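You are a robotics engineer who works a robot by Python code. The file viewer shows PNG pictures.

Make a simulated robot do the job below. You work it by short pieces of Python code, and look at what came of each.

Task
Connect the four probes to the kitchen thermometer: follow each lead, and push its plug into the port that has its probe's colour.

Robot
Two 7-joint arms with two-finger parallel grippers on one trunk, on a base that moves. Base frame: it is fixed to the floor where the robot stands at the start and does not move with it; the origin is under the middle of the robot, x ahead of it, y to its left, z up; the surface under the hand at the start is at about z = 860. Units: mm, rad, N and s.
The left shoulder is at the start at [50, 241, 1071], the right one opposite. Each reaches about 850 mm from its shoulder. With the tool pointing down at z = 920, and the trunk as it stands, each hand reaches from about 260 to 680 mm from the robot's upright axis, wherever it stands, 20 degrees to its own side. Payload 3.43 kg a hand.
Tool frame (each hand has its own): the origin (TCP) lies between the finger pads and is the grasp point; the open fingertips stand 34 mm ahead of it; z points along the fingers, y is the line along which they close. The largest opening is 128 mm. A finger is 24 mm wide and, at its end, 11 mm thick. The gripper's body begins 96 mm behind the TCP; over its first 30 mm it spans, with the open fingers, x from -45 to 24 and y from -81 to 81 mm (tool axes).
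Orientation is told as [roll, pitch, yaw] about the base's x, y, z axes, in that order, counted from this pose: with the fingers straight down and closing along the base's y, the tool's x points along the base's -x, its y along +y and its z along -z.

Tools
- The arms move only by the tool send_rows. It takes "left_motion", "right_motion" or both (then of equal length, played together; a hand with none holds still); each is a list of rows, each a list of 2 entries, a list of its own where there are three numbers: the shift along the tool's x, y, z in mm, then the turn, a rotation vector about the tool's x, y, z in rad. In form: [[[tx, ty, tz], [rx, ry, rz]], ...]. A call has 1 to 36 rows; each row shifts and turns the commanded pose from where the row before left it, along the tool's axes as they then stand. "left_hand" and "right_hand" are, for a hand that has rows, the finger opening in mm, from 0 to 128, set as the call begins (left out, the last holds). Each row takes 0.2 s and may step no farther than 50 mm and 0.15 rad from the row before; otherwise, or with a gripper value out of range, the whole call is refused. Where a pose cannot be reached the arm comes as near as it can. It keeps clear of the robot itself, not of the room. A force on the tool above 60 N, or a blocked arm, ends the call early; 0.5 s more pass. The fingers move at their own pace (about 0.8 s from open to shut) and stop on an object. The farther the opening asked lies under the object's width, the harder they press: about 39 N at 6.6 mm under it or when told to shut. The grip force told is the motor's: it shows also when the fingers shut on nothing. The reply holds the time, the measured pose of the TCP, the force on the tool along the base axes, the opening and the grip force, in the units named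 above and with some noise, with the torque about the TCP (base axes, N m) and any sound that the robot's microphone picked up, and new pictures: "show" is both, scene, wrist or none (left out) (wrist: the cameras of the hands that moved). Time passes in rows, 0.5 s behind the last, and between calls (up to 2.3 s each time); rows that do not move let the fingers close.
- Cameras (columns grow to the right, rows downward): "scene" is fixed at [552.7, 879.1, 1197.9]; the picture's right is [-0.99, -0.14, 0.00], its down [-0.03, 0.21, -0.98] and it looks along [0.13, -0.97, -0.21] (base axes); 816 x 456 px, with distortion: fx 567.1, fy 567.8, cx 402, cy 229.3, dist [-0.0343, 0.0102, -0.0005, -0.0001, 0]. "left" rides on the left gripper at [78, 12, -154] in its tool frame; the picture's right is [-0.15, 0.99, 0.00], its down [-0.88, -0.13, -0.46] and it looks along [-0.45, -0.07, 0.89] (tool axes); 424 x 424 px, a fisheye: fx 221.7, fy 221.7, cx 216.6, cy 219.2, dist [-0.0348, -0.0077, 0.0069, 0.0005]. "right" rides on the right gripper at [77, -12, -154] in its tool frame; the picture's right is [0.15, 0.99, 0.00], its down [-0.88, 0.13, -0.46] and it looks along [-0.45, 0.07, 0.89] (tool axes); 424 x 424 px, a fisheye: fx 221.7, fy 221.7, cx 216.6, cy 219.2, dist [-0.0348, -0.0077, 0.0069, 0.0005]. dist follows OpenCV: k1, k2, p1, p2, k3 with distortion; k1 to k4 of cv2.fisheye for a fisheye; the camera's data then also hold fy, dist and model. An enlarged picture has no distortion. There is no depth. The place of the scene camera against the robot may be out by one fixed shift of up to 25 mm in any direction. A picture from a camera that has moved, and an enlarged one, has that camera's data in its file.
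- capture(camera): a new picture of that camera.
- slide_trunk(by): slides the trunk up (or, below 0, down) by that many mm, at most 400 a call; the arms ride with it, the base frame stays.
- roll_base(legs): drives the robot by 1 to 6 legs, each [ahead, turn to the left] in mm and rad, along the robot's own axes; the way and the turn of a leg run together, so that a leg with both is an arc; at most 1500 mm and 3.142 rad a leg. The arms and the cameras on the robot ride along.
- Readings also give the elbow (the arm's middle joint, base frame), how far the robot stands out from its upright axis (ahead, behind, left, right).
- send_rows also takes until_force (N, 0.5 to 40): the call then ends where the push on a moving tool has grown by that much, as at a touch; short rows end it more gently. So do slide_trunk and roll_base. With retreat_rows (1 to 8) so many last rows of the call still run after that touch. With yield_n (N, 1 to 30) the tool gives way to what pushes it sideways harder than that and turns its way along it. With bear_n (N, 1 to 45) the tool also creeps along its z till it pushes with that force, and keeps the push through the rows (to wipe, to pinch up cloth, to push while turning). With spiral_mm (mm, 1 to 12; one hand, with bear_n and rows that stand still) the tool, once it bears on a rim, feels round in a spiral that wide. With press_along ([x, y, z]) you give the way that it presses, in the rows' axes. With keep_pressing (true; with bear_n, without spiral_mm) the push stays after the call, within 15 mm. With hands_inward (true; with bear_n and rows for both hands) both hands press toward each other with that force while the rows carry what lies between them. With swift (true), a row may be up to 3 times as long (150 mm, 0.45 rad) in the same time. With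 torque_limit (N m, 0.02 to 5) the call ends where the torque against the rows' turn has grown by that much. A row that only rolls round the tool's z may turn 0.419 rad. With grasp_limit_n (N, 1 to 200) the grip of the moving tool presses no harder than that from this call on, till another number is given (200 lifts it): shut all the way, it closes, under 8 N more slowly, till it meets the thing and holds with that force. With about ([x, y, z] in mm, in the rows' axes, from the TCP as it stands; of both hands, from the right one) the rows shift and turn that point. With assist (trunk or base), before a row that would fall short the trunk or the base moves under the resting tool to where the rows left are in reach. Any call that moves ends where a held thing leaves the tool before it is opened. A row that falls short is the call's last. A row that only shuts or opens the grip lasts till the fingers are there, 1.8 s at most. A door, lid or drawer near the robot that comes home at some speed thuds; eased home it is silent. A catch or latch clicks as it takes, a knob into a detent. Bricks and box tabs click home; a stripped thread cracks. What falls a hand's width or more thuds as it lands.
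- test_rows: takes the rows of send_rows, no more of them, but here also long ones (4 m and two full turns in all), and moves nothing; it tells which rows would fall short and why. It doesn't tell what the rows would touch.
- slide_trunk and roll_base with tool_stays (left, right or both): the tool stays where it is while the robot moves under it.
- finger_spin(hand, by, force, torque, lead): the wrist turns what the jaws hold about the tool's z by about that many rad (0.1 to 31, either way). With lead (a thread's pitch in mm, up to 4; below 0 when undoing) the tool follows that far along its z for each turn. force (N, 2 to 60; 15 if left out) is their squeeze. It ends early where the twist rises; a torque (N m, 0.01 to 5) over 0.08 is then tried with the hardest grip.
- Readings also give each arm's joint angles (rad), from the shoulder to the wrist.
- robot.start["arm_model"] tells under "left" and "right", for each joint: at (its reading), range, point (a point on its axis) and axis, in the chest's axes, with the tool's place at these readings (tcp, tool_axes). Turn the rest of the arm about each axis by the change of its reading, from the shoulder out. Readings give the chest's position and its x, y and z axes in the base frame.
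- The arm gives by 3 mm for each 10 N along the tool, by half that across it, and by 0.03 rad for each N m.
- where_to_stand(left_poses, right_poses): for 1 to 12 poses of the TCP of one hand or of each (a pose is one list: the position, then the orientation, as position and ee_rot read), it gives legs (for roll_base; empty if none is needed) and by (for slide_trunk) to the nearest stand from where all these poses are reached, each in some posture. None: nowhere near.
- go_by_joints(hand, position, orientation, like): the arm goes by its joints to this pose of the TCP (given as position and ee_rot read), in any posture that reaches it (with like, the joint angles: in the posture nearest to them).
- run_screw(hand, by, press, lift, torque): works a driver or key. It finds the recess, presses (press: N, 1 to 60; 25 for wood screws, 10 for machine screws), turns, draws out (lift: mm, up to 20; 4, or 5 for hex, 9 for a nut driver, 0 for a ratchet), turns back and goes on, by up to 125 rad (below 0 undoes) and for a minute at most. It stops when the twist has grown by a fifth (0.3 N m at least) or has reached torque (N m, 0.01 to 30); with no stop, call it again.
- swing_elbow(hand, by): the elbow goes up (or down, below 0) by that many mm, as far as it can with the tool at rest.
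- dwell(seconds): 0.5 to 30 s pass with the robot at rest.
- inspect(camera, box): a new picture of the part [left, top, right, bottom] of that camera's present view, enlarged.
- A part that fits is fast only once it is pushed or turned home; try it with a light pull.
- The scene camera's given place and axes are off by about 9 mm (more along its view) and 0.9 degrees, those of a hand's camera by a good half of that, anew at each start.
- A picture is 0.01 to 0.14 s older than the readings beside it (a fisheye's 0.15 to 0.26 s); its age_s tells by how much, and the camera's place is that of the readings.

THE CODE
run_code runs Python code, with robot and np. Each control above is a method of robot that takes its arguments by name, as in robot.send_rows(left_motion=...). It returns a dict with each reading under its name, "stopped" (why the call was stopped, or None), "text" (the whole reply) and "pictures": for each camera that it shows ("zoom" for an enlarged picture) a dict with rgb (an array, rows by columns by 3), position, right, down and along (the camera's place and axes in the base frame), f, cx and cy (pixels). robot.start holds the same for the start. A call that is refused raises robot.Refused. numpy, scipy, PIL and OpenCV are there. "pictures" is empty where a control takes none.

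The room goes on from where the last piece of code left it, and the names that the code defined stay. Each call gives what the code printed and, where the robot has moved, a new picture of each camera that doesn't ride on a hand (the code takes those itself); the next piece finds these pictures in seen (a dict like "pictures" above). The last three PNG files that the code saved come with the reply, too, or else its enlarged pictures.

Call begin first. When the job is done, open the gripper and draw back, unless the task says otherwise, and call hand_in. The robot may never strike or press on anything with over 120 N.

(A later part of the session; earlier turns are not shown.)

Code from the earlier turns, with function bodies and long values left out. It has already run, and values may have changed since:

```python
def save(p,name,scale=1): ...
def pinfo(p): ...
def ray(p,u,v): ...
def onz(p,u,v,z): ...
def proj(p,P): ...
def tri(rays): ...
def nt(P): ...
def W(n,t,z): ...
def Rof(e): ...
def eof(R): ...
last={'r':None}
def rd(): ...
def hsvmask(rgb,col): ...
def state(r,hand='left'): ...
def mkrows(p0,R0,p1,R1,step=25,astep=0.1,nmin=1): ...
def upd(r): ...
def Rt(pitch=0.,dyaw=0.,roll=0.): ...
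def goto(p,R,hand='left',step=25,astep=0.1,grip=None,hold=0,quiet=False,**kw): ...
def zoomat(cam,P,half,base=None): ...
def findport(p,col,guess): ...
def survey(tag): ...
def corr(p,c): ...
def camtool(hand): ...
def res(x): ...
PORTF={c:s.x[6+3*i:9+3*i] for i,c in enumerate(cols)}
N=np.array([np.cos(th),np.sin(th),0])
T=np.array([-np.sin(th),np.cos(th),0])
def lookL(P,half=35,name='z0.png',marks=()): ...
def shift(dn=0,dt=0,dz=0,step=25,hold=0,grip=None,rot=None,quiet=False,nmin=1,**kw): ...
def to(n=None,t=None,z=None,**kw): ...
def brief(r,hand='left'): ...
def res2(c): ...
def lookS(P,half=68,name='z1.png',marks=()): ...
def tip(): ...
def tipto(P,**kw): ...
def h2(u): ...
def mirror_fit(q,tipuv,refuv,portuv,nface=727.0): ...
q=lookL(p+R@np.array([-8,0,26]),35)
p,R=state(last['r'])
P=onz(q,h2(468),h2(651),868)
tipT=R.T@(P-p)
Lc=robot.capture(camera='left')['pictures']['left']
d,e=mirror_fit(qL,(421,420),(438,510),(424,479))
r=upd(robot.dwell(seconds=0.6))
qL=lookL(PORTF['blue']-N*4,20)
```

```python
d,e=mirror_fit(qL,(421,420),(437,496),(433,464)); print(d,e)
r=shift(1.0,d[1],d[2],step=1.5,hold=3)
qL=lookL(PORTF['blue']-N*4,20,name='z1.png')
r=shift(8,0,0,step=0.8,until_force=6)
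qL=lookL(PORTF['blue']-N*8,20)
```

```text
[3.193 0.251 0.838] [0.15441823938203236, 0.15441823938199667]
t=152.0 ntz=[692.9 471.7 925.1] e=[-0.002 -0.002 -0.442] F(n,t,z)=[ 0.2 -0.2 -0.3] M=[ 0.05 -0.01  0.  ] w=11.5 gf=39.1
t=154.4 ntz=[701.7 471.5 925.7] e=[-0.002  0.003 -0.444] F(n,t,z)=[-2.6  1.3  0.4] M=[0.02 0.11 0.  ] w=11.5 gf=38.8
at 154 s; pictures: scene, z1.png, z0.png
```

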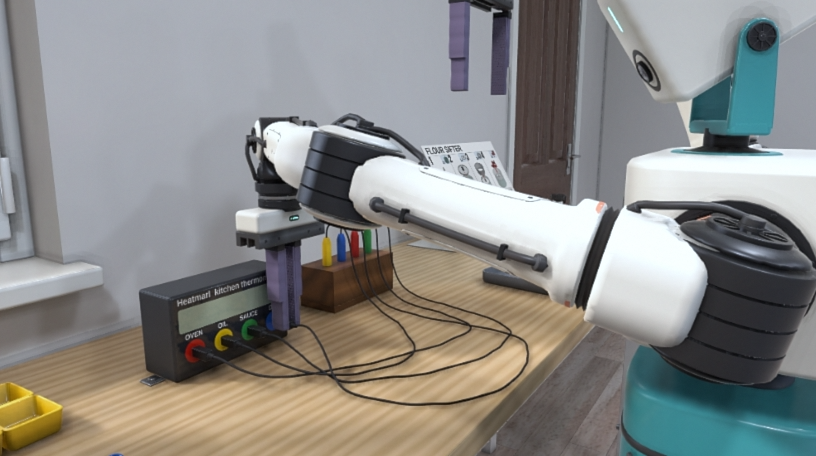

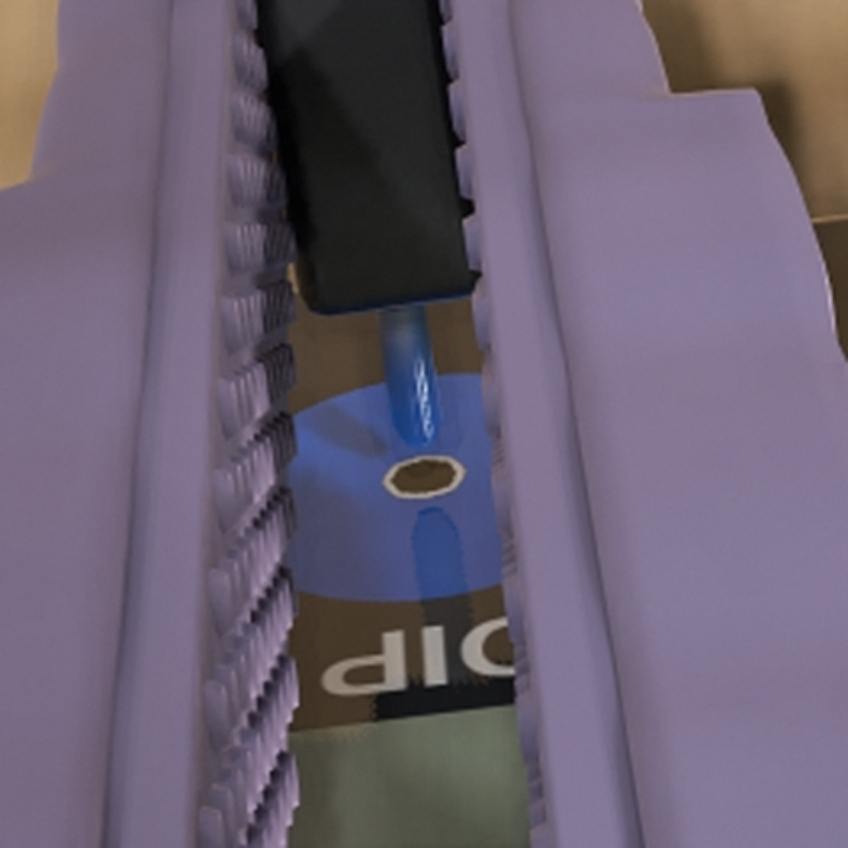

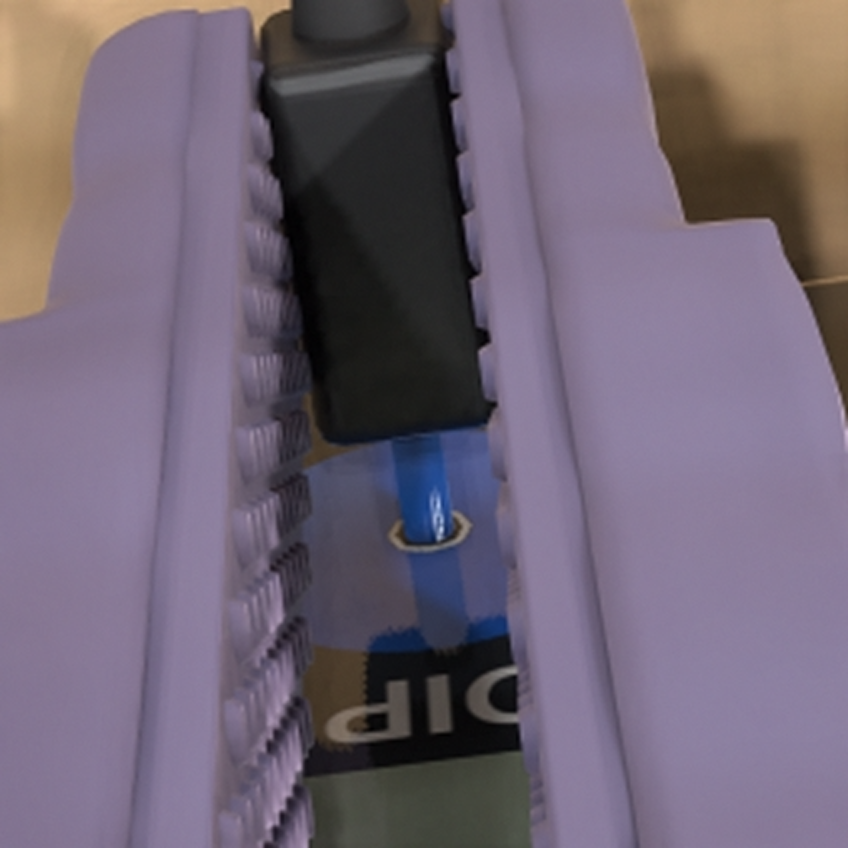

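```python
r=shift(20,0,0,step=0.6,until_force=17)
qL=lookL(PORTF['blue']-N*8,20)
```

```text
t=160.8 ntz=[711.  471.3 925.3] e=[ 0.002  0.012 -0.442] F(n,t,z)=[-4.6  1.6  2.1] M=[0.04 0.06 0.02] w=11.5 gf=39.4
    ['heard: snap', "stopped in row 30 (left hand): the force on the tool changed by as much as was asked; the commanded pose now lies on the row's line, as far along as the tool got"]
at 161 s; pictures: scene, z0.png
```

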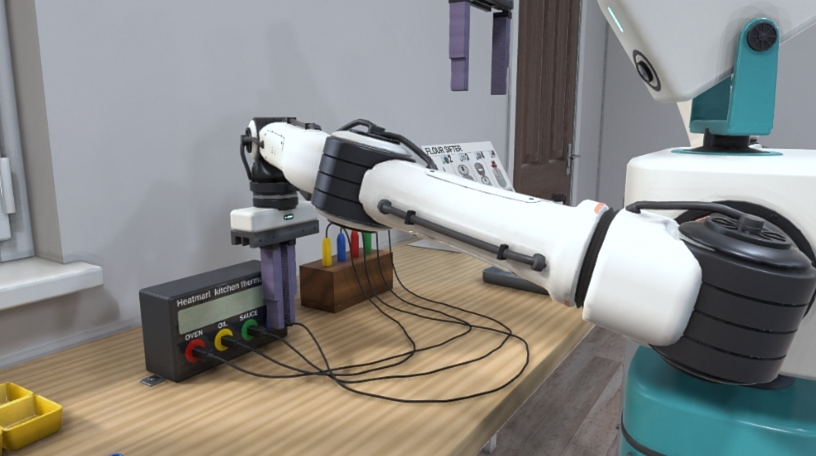

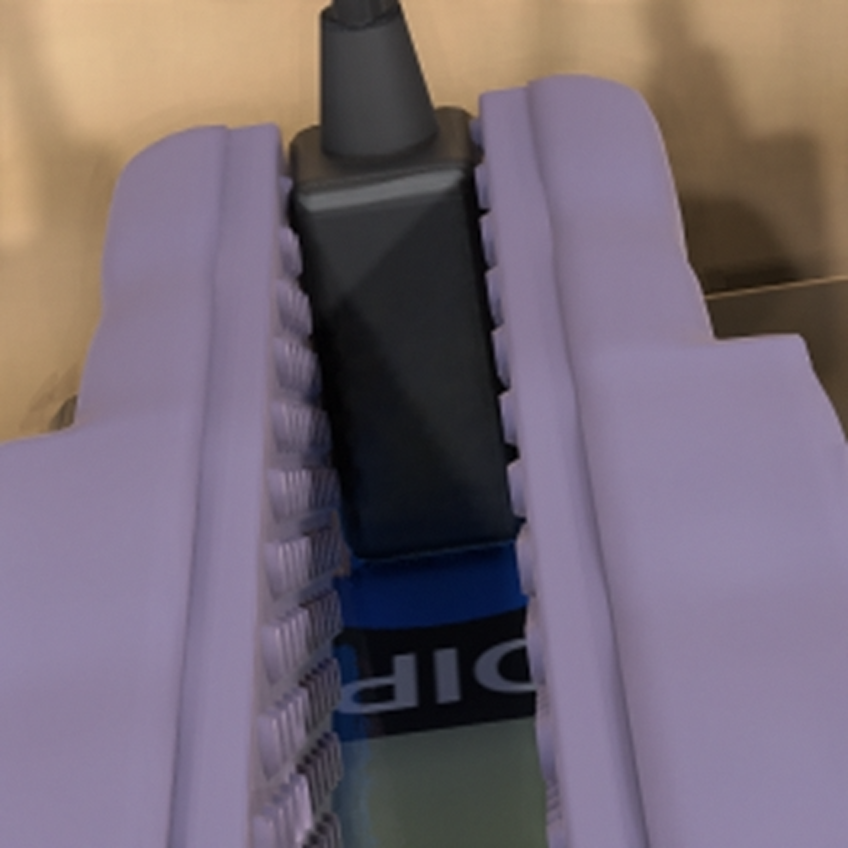

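```python
r=shift(-2.0,0,0,step=0.5,until_force=8,hold=2)
r=shift(grip=24,hold=4)
r=shift(-4,0,0,step=2.5)
r=shift(-3,0,55,step=12,hold=1)
r=shift(-20,15,50,step=15)
r=to(680,540,1035,step=20,grip=128,hold=5)
r=upd(robot.dwell(seconds=2)); brief(r)
qL=lookL(W(705,541,896),60)
qS=lookS(W(705,541,900),80)
z=robot.inspect(camera='right',box=[165,100,375,290])['pictures']['zoom']; save(z,'z2.png',2)
```

```text
t=162.2 ntz=[710.7 471.5 925. ] e=[ 0.001  0.    -0.442] F(n,t,z)=[-0.4 -0.5 -0.6] M=[-0.02  0.04  0.  ] w=11.5 gf=38.9
t=163.7 ntz=[710.7 471.5 925. ] e=[ 0.001  0.    -0.442] F(n,t,z)=[-0.1  0.5 -0.8] M=[ 0.02 -0.    0.01] w=23.7 gf=0.1
t=164.2 ntz=[707.7 472.4 925.3] e=[ 0.001 -0.002 -0.442] F(n,t,z)=[-0.9  0.2  0.1] M=[ 0.    0.01 -0.01] w=23.7 gf=0.0
t=165.6 ntz=[702.7 471.9 980.9] e=[ 0.001  0.    -0.442] F(n,t,z)=[0.2 0.5 0.3] M=[-0.03  0.01 -0.02] w=23.7 gf=0.0
t=166.8 ntz=[ 684.   487.3 1029.9] e=[ 0.001  0.    -0.442] F(n,t,z)=[ 0.4 -0.2  0.3] M=[ 0.04 -0.   -0.01] w=23.7 gf=0.1
t=168.5 ntz=[ 678.7  540.1 1035.1] e=[-0.002 -0.003 -0.443] F(n,t,z)=[-0.6 -0.2  0.2] M=[ 0.03  0.03 -0.03] w=127.9 gf=0.1
t=170.5 ntz=[ 678.7  540.1 1035.1] e=[-0.002 -0.003 -0.443] F(n,t,z)=[-0.6 -1.3  0.6] M=[0.04 0.03 0.02] w=127.9 gf=0.1
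at 171 s; pictures: scene, z0.png, z1.png, z2.png
```

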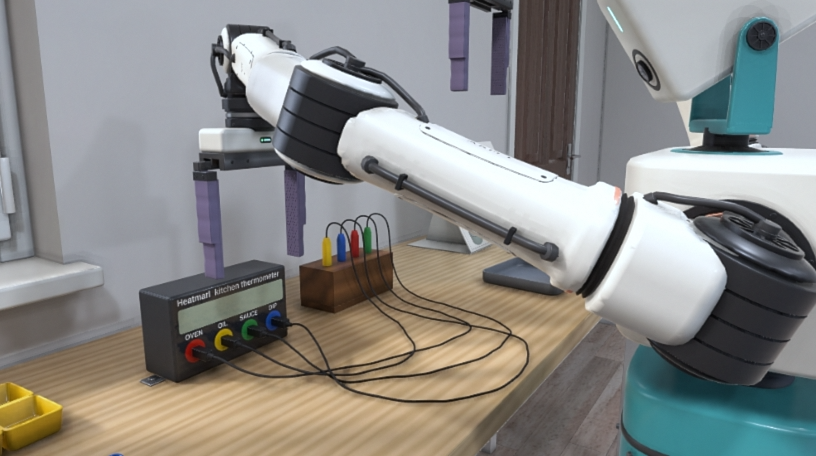

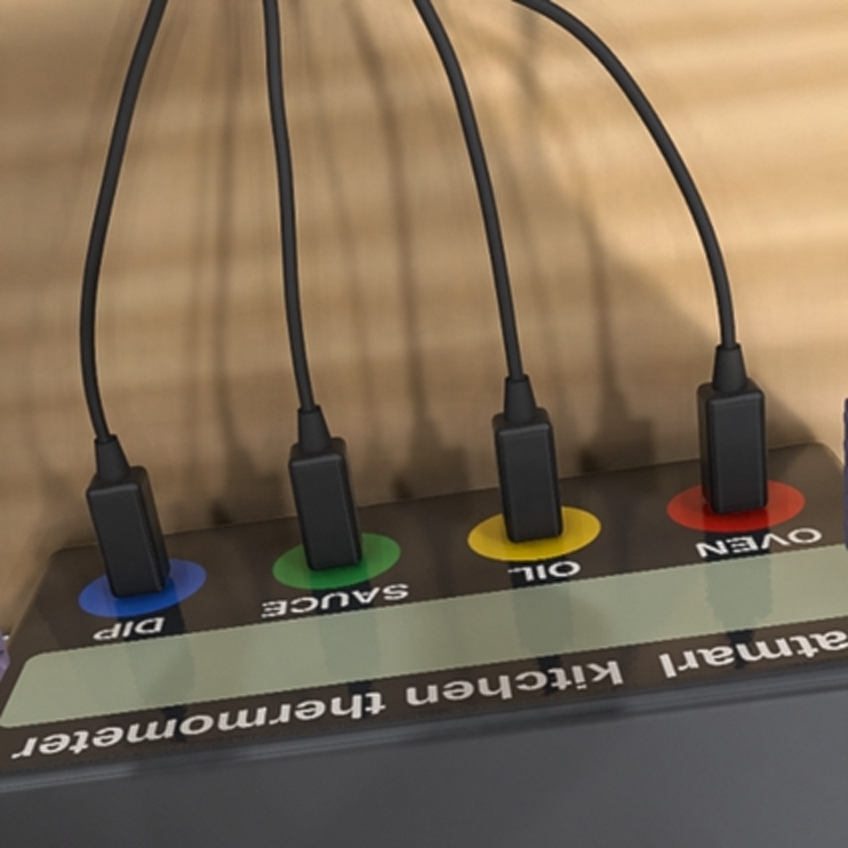

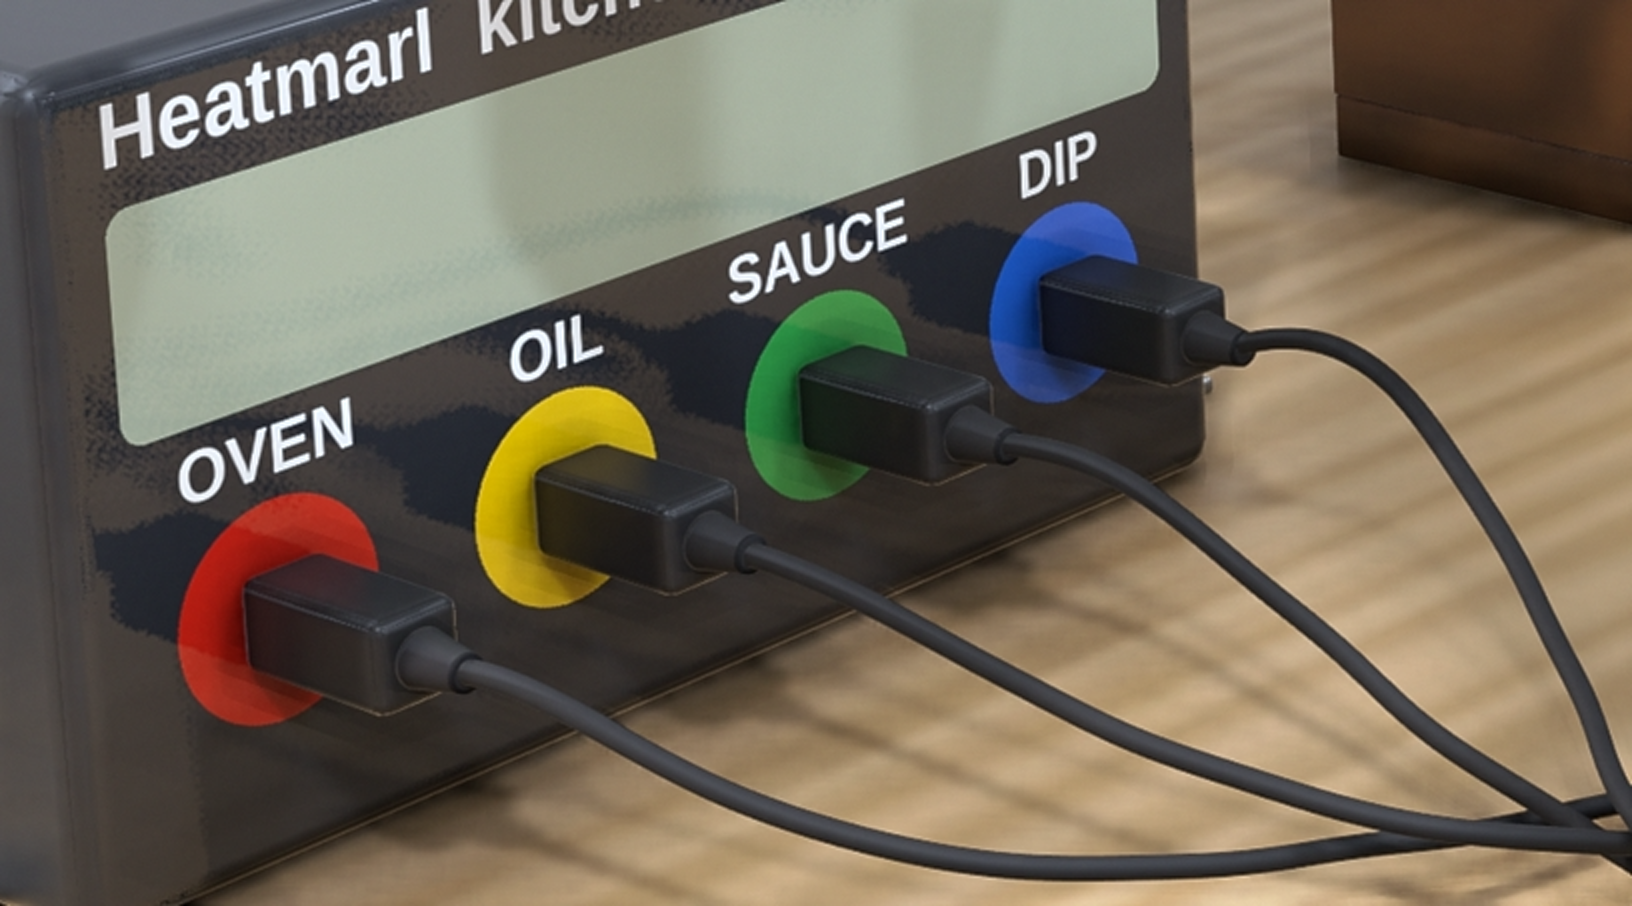

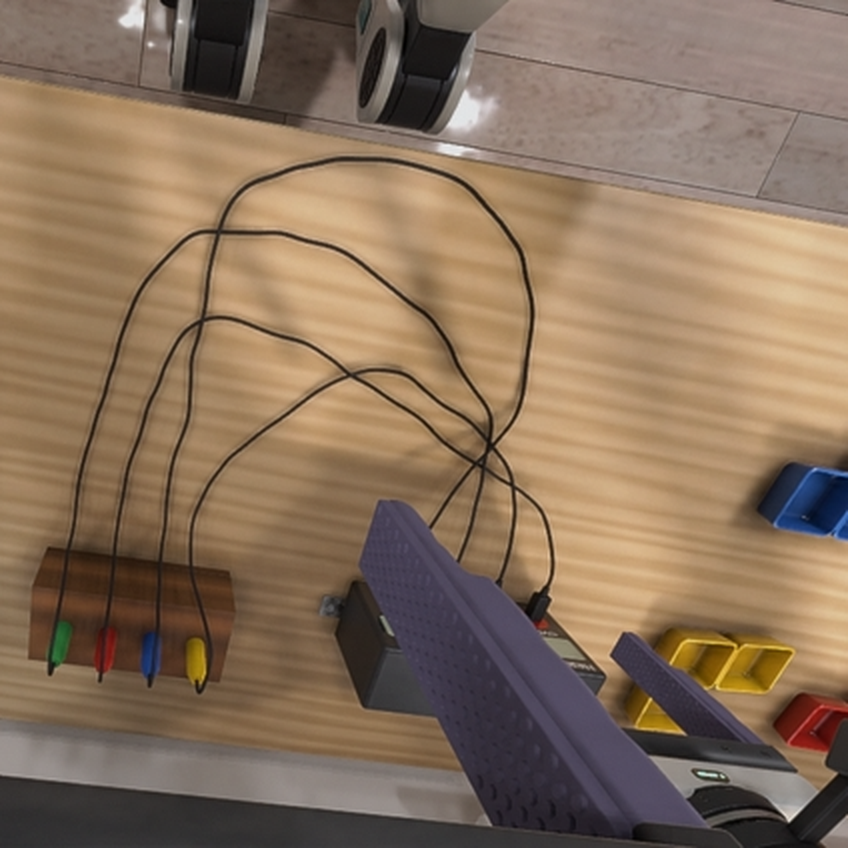

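```python
r=to(520,530,1130,step=25,hold=3)
r=upd(robot.dwell(seconds=3)); brief(r)
z=robot.inspect(camera='scene',box=[130,180,570,430])['pictures']['zoom']; save(z,'z0.png',1.5)
z=robot.inspect(camera='left',box=[50,70,290,300])['pictures']['zoom']; save(z,'z1.png',2)
```

```text
t=172.8 ntz=[ 520.8  530.1 1130.1] e=[-0.004 -0.003 -0.443] F(n,t,z)=[-0.4 -0.2  0.4] M=[0.03 0.   0.  ] w=127.9 gf=0.1
t=175.8 ntz=[ 521.2  530.2 1129.9] e=[-0.002 -0.003 -0.443] F(n,t,z)=[-0.1 -0.9  0.3] M=[-0.02 -0.01 -0.04] w=127.9 gf=0.1
at 176 s; pictures: scene, z0.png, z1.png
```

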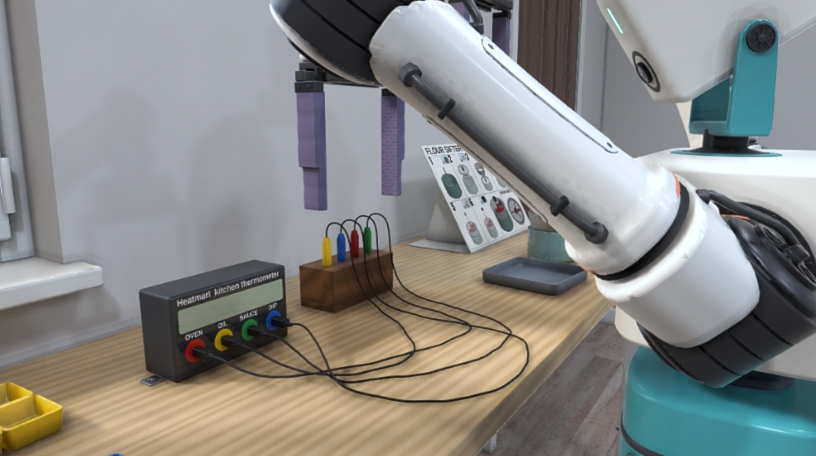

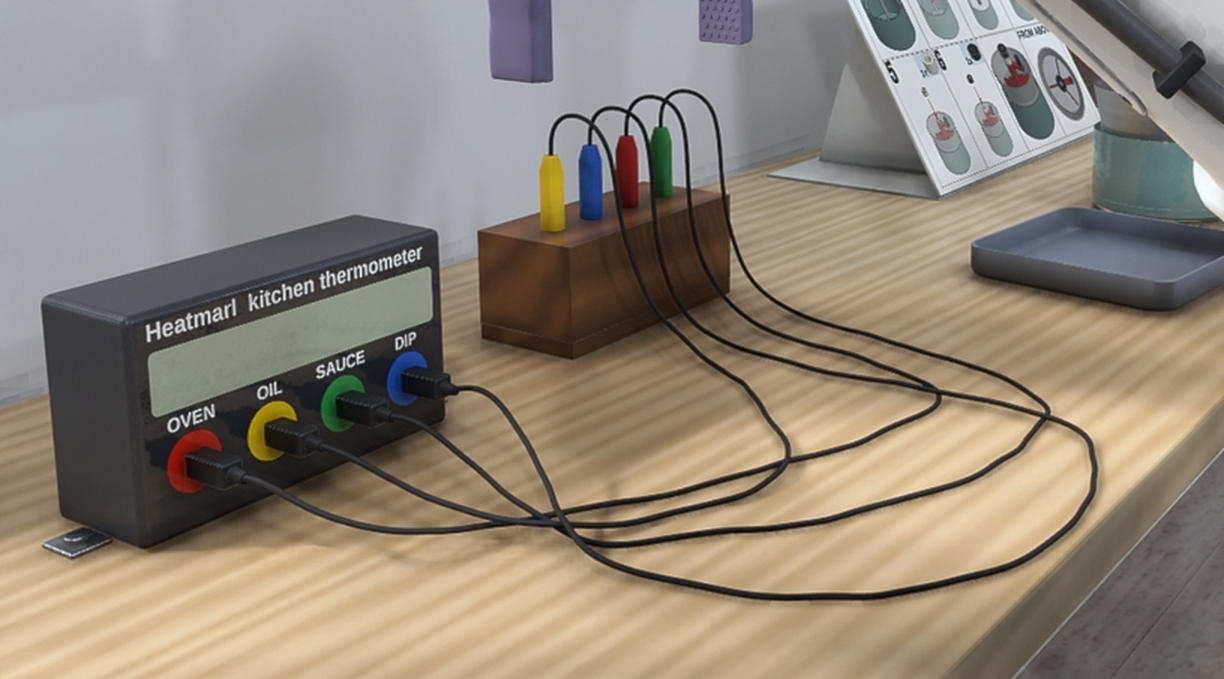

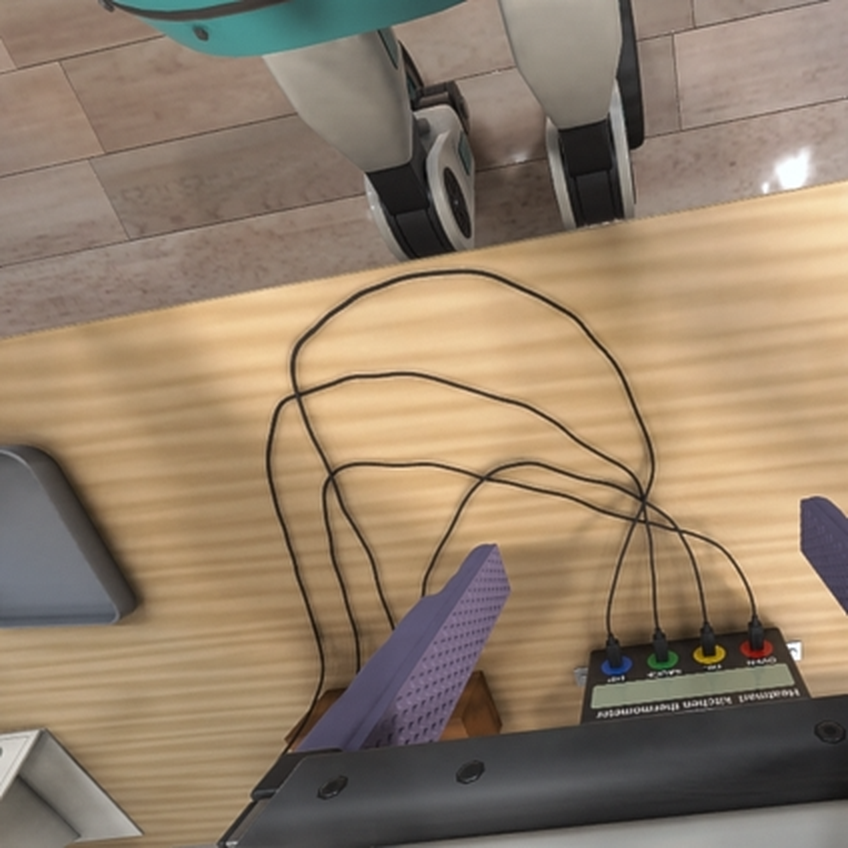

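Request:
hand_in()

```text
Handed in.
```

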